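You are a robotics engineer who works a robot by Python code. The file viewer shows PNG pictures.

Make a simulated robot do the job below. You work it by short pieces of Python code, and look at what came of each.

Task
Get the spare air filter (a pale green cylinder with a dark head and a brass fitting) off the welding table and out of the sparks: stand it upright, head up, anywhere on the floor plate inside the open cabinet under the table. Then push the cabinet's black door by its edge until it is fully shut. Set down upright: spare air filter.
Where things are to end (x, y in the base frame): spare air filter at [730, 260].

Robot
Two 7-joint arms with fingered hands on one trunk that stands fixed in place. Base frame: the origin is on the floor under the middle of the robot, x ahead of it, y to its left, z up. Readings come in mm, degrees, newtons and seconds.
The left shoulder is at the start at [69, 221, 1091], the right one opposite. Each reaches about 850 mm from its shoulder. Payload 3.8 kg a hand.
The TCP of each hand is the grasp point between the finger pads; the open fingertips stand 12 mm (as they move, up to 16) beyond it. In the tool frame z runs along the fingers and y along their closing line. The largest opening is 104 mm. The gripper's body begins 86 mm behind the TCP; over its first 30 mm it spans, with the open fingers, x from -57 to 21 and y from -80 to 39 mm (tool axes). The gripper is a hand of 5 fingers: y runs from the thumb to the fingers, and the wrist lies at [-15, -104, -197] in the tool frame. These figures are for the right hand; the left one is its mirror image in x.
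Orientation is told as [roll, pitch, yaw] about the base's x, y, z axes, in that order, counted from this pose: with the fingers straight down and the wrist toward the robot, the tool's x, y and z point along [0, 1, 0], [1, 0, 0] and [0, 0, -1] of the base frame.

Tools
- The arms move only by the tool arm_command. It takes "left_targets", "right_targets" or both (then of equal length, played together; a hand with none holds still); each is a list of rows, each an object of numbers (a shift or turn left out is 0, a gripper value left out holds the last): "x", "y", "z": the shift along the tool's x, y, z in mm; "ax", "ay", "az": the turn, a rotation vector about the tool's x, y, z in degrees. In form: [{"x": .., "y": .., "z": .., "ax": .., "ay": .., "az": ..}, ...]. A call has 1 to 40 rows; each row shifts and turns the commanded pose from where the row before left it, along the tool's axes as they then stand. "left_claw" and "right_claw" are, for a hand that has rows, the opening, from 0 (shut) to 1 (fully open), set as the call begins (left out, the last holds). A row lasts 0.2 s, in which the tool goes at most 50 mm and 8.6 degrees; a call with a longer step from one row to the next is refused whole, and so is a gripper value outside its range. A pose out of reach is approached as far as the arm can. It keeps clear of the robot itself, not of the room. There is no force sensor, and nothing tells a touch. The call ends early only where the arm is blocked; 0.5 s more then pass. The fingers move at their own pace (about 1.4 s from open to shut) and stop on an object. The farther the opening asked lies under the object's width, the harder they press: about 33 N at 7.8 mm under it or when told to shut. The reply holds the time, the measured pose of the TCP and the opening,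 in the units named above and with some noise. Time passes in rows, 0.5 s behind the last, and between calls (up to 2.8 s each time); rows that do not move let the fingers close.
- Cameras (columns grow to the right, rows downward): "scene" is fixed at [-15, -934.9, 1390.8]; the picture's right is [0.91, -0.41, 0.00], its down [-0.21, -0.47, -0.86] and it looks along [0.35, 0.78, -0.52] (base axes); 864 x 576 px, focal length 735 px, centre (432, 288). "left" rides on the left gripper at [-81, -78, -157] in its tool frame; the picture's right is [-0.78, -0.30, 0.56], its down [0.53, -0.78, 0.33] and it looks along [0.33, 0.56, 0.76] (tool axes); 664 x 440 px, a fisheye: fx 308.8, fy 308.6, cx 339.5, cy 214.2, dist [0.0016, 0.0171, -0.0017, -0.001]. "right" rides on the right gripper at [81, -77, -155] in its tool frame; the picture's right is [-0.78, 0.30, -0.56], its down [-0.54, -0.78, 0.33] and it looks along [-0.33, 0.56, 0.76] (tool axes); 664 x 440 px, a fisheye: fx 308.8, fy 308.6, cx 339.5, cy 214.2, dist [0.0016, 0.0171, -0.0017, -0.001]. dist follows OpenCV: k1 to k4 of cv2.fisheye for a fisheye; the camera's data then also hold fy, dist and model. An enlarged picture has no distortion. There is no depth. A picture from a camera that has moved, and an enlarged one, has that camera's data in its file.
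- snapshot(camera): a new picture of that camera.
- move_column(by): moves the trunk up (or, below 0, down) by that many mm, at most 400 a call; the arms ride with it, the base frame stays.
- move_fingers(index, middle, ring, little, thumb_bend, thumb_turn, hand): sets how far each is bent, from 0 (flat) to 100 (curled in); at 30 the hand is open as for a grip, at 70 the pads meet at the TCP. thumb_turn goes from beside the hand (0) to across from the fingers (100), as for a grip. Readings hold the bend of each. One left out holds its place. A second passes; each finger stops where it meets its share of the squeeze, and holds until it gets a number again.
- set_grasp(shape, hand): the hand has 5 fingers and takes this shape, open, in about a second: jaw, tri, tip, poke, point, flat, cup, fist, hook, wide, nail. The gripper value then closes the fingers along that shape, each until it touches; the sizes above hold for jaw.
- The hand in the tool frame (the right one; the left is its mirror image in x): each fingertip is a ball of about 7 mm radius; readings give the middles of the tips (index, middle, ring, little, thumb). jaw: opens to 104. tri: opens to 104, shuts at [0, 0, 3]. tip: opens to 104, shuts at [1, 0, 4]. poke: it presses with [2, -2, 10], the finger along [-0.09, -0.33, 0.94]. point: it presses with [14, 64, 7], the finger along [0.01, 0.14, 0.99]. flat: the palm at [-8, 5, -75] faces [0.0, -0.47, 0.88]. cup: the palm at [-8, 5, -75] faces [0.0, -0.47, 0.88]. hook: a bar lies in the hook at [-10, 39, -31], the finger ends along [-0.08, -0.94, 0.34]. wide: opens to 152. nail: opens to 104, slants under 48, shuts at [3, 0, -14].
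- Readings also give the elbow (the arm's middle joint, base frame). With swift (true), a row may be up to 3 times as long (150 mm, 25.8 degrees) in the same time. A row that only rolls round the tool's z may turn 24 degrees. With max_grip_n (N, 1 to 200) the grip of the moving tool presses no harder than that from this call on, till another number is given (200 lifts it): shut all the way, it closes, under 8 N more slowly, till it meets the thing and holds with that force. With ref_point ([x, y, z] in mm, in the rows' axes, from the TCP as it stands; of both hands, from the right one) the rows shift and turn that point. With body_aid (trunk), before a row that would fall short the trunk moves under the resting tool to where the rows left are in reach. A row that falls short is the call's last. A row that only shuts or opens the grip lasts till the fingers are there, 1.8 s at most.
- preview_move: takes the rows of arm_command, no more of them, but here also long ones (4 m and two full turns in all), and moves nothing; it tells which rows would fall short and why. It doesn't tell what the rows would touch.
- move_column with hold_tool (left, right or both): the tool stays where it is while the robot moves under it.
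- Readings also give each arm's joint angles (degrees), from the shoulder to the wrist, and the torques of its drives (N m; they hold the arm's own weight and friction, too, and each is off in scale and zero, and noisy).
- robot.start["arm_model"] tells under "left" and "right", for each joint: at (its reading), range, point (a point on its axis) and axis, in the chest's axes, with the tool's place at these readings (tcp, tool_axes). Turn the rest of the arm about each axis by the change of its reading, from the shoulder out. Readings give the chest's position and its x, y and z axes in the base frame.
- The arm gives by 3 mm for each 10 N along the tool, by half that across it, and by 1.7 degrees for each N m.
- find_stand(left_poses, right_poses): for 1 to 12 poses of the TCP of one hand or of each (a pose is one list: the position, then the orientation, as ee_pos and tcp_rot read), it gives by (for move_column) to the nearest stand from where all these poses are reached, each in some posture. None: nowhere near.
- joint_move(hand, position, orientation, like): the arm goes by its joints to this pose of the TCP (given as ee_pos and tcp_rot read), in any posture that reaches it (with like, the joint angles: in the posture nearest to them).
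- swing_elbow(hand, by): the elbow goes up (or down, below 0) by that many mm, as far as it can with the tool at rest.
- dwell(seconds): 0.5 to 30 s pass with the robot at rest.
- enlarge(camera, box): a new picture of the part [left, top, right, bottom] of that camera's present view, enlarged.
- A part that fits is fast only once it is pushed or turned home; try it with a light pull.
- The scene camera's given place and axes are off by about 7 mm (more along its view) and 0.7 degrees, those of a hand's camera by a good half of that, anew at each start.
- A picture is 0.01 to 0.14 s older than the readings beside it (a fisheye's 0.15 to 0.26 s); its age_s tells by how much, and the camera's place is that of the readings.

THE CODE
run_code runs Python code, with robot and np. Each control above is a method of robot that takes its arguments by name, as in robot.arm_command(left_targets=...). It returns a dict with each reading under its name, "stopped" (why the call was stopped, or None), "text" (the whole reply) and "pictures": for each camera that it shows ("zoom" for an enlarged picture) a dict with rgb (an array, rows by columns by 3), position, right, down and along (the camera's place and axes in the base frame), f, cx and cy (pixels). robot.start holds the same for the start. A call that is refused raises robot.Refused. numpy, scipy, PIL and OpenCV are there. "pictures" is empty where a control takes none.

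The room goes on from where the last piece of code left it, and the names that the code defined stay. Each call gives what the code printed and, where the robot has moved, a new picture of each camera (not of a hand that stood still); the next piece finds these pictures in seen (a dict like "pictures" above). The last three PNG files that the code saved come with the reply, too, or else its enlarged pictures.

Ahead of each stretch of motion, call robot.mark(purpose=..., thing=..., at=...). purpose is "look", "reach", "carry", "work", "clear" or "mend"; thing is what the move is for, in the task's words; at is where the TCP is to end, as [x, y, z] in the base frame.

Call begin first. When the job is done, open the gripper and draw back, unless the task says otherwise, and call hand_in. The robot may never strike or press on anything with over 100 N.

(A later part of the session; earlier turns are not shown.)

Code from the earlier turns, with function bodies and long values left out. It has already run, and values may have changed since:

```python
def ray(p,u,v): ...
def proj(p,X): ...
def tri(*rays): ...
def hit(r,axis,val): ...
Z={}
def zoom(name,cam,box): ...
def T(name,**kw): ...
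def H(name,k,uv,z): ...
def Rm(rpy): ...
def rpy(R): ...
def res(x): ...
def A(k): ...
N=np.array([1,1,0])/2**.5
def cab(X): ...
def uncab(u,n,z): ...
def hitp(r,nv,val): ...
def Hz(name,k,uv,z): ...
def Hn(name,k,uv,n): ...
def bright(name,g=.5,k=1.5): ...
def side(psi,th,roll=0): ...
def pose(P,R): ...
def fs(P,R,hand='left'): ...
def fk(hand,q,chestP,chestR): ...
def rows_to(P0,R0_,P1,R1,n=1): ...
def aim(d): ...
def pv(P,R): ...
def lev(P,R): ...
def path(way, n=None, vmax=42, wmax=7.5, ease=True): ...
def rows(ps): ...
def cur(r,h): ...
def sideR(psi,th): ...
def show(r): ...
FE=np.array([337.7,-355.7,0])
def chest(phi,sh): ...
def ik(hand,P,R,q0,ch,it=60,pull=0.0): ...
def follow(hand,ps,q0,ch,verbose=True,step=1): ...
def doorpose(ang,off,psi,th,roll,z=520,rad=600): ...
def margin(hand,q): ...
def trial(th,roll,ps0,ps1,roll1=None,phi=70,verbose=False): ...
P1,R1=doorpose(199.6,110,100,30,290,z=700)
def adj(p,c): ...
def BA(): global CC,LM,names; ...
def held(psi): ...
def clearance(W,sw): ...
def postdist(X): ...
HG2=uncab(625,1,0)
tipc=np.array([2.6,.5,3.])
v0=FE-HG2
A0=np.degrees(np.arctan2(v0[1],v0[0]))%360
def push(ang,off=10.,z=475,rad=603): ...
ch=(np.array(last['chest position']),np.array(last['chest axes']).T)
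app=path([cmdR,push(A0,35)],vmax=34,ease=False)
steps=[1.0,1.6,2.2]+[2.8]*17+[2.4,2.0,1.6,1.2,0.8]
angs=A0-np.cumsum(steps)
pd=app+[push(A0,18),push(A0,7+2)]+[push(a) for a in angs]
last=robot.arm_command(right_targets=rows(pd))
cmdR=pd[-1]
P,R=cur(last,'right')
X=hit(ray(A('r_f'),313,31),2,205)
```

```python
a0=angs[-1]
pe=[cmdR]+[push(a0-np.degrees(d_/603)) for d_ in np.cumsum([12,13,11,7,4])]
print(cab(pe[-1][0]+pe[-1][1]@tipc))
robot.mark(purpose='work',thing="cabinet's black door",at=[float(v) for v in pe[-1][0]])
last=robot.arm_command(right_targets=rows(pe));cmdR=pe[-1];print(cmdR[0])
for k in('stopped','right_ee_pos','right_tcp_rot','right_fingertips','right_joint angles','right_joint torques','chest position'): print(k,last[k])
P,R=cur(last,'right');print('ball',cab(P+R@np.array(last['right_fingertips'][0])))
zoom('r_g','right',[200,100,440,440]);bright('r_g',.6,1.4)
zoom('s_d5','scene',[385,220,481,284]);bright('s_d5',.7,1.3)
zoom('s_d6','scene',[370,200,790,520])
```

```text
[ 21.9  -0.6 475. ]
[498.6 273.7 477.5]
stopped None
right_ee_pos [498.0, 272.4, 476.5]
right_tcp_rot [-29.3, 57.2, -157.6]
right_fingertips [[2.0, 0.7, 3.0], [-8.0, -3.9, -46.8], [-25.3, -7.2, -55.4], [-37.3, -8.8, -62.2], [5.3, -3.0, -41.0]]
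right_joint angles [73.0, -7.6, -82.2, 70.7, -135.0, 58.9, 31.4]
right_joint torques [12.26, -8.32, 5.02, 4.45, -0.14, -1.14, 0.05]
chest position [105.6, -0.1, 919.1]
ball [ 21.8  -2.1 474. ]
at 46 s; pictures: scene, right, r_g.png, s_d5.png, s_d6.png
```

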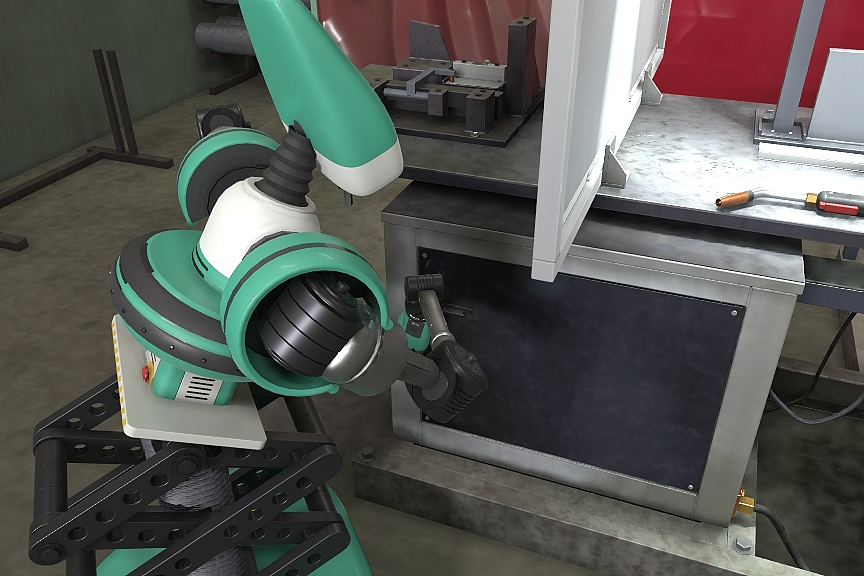

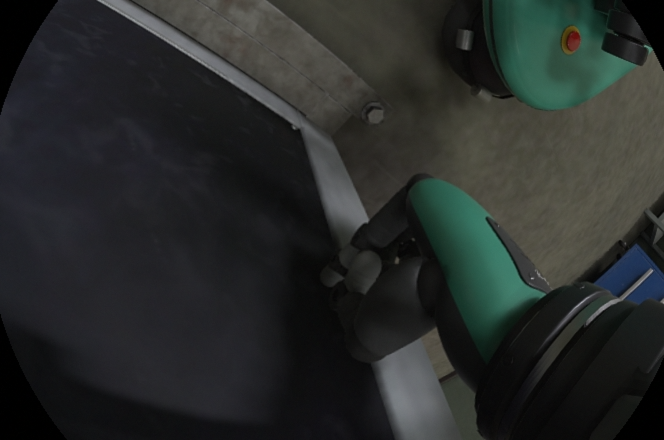

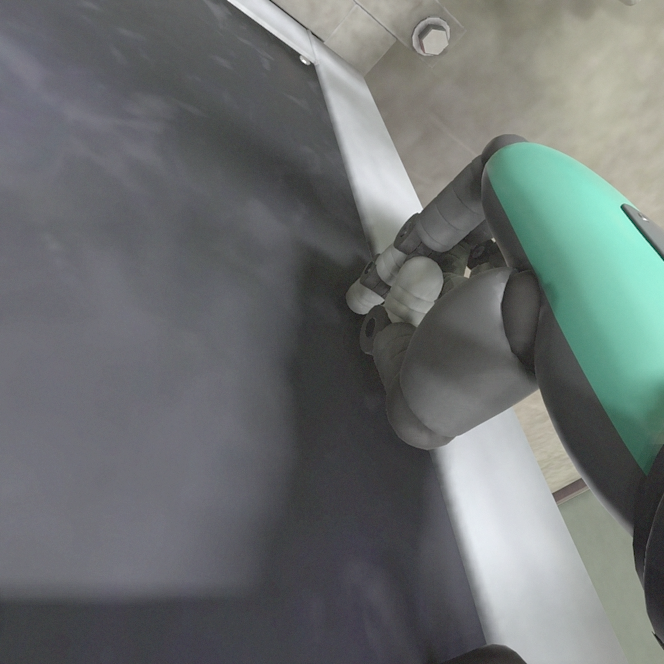

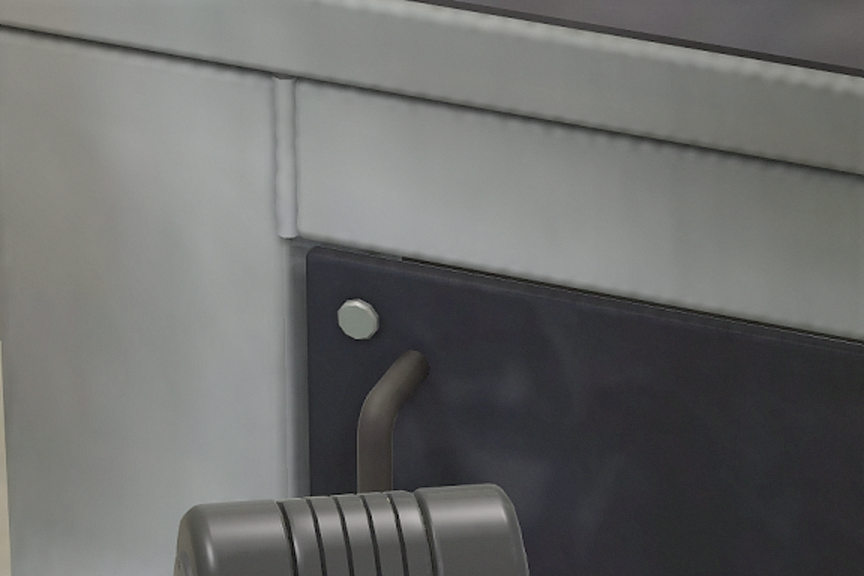

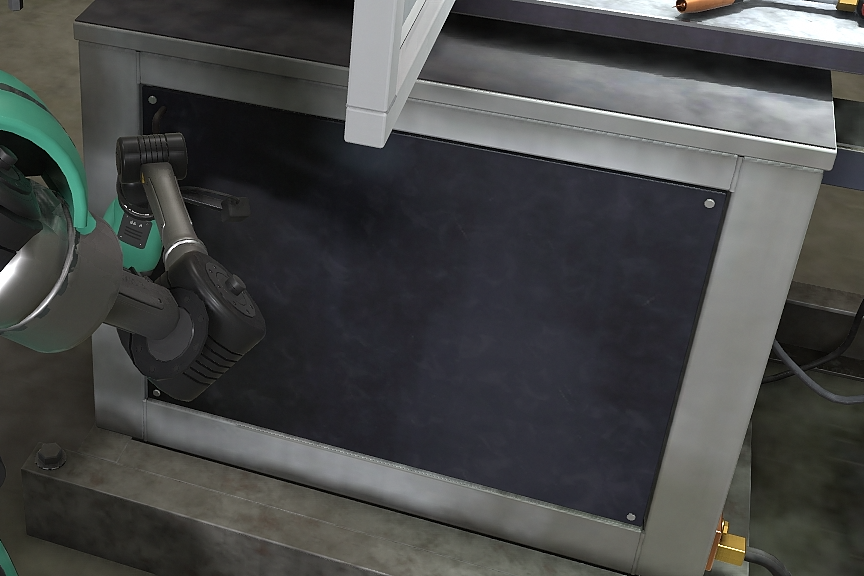

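```python
P2=cmdR[0]+3*N
last=robot.arm_command(right_targets=rows([cmdR,(P2,cmdR[1])]));cmdR=(P2,cmdR[1])
for k in('stopped','right_ee_pos','right_tcp_rot','right_fingertips','right_joint torques','chest position'): print(k,last[k])
P,R=cur(last,'right');print('ball',cab(P+R@np.array(last['right_fingertips'][0])))
zoom('s_d7','scene',[385,220,481,284]);bright('s_d7',.7,1.3)
def boltc(k,box=(320,280,400,350)):
    g=Z[k]['rgb'][box[1]:box[3],box[0]:box[2]].astype(float).mean(2);m=g>(g.min()+g.max())/2*0.8;yy,xx=np.nonzero(m);return xx.mean()+box[0],yy.mean()+box[1]
print(boltc('s_d5'),boltc('s_d7'))
```

```text
stopped None
right_ee_pos [498.3, 272.8, 476.8]
right_tcp_rot [-29.4, 57.0, -157.4]
right_fingertips [[0.9, 1.1, 3.0], [-8.0, -3.9, -46.8], [-25.3, -7.2, -55.4], [-37.3, -8.8, -62.2], [5.3, -3.0, -41.0]]
right_joint torques [13.72, -8.2, 6.26, 4.77, -0.68, -2.13, 0.02]
chest position [105.4, -0.3, 918.9]
ball [ 20.5  -1.8 474.2]
(np.float64(356.3311382878645), np.float64(318.7036688617121)) (np.float64(356.23279924599433), np.float64(318.67106503298777))
at 47 s; pictures: scene, s_d7.png
```

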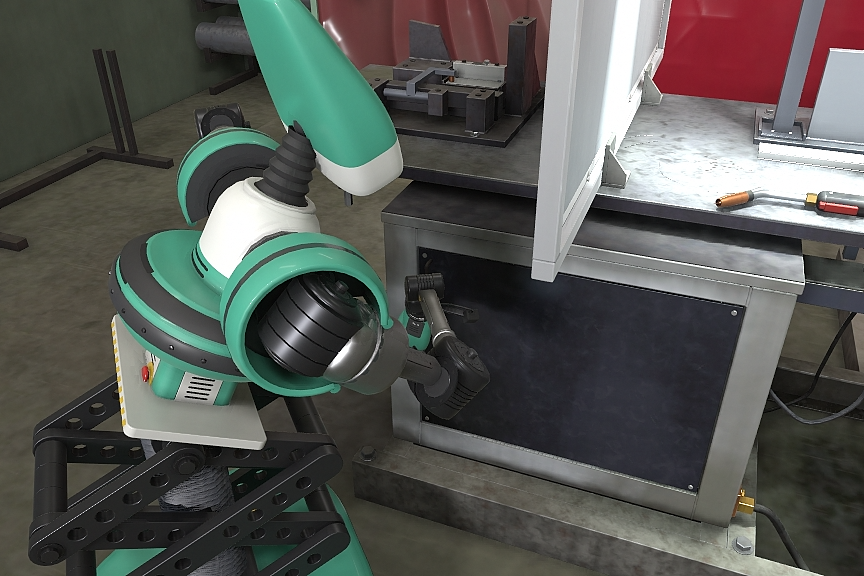

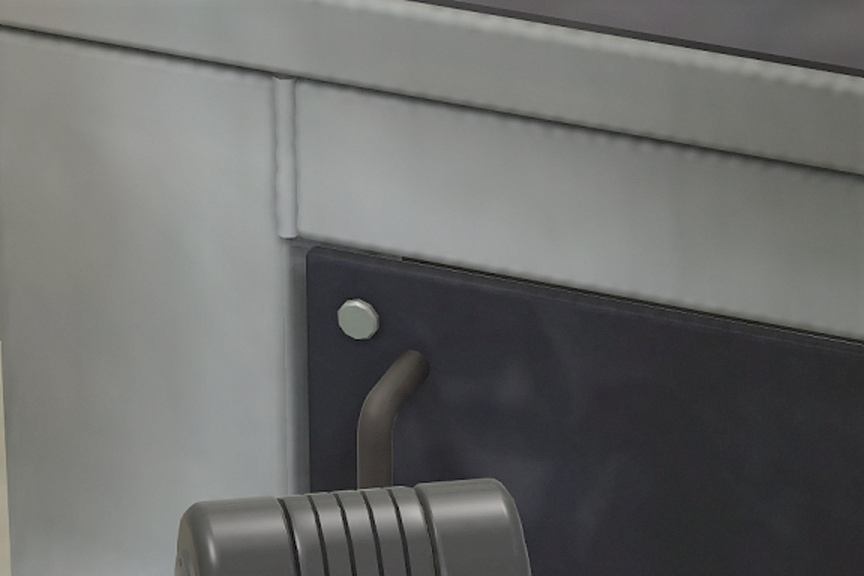

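```python
E=push(153,z=490)
pb=path([cmdR,(cmdR[0]-45*N,cmdR[1]),E],vmax=42)
pvw=robot.preview_move(right_targets=rows(pb))['text'];print(pvw[:80]);assert pvw.startswith('every')
robot.mark(purpose='clear',thing="cabinet's black door",at=[float(v) for v in E[0]])
last=robot.arm_command(right_targets=rows(pb));cmdR=pb[-1]
last=robot.set_grasp(shape='jaw',hand='right')
show(last)
zoom('s_d8','scene',[385,220,481,284]);bright('s_d8',.7,1.3)
print(boltc('s_d7'),boltc('s_d8'))
zoom('s_d9','scene',[370,200,790,520])
```

```text
every row is in reach
right fingertips at the last pose, as now bent (base frame
None
time_s: 49.6
left_ee_pos: [301.0, 412.9, 393.3]
left_tcp_rot: [-14.9, -0.1, 30.0]
left_grip_width: 92.5
left_shape: jaw
left_bend: [35.0, 34.0, 35.0, 36.0, 35.0, 98.0]
left_fingertips: [[-5.7, 53.4, 4.7], [10.7, 53.2, 3.0], [28.2, 53.5, 0.1], [43.2, 51.1, -16.0], [0.6, -54.0, 2.6]]
left_joint angles: [-10.1, 96.6, -48.0, 117.2, -50.6, -46.7, 172.8]
left_joint torques: [2.01, 8.39, 1.0, 1.39, -0.28, -0.72, -0.09]
left_elbow: [165.2, 514.9, 896.0]
right_ee_pos: [385.8, 111.6, 490.8]
right_tcp_rot: [-30.0, 57.2, -144.9]
right_grip_width: 96.8
right_shape: jaw
right_bend: [32.0, 32.0, 34.0, 40.0, 35.0, 98.0]
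right_fingertips: [[5.3, 55.0, 3.6], [-10.8, 55.5, 5.0], [-28.0, 53.0, 2.5], [-43.2, 48.4, -15.6], [0.3, -56.5, 2.8]]
right_joint angles: [75.6, 29.0, -93.3, 117.1, -133.0, 58.4, 32.6]
right_joint torques: [9.9, -1.33, 4.82, 5.03, 0.14, -0.55, 0.1]
right_elbow: [338.7, -335.2, 717.3]
trunk travel left (down, up): [-21.0, 435.0]
chest position: [105.8, 0.1, 919.0]
chest axes: [[0.8826, -0.0001, -0.4701], [0.0, 1.0, -0.0001], [0.4701, 0.0001, 0.8826]]
(np.float64(356.23279924599433), np.float64(318.67106503298777)) (np.float64(356.27777777777777), np.float64(318.6977401129943))
at 50 s; pictures: scene, right, s_d8.png, s_d9.png
```

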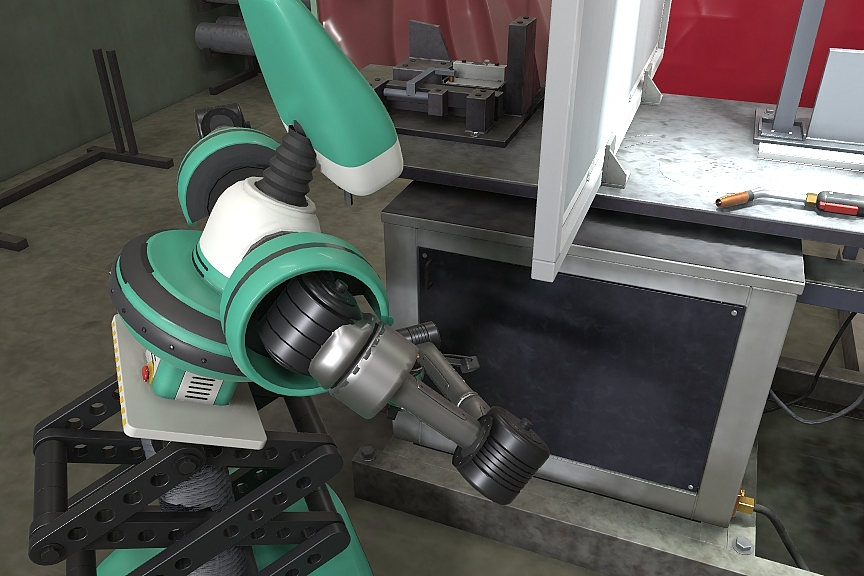

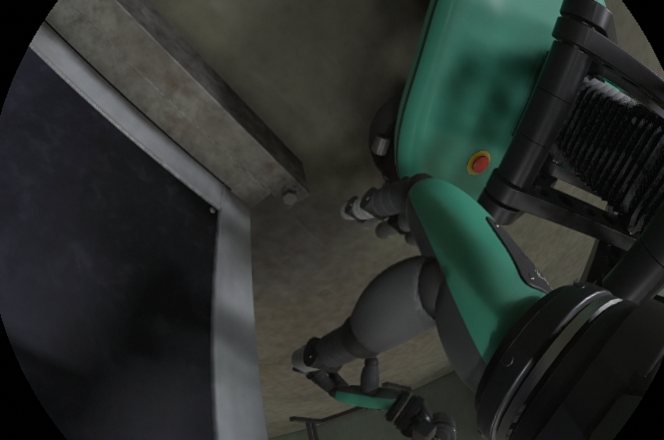

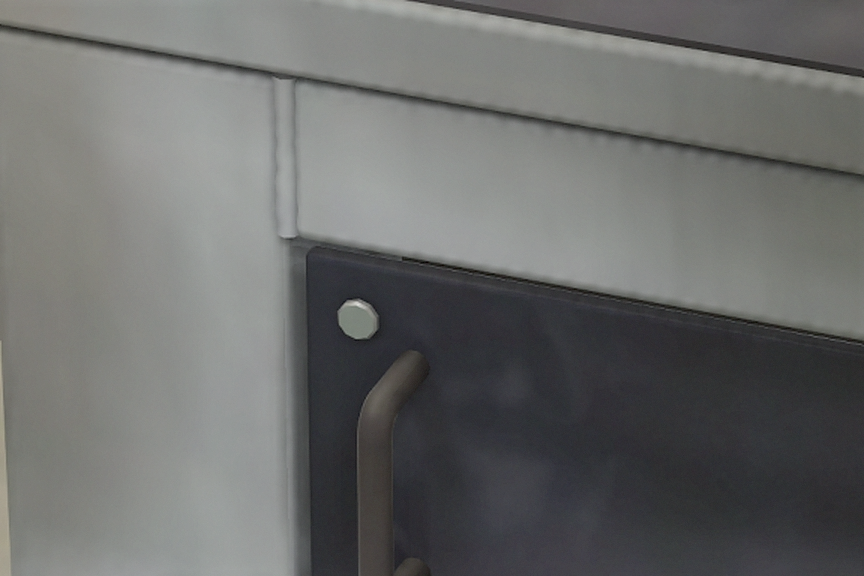

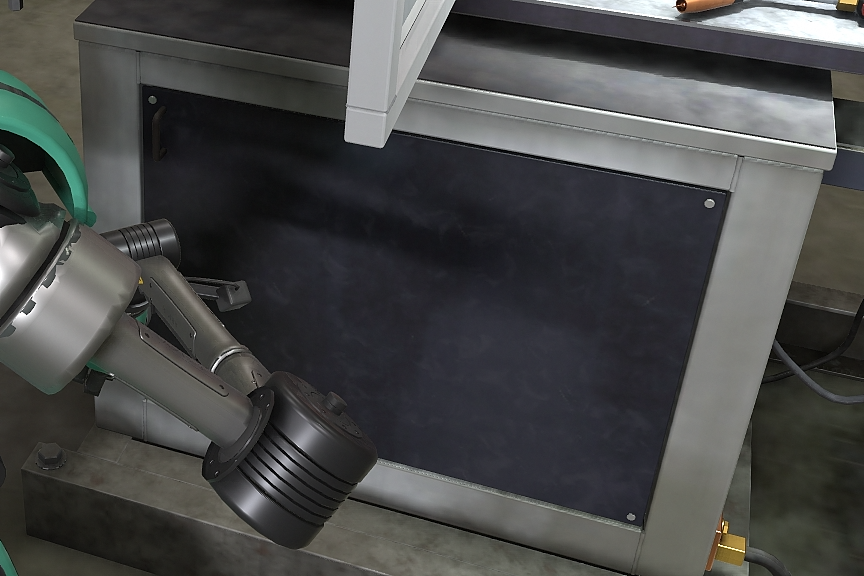

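Request:
hand_in()

```text
Handed in.
```

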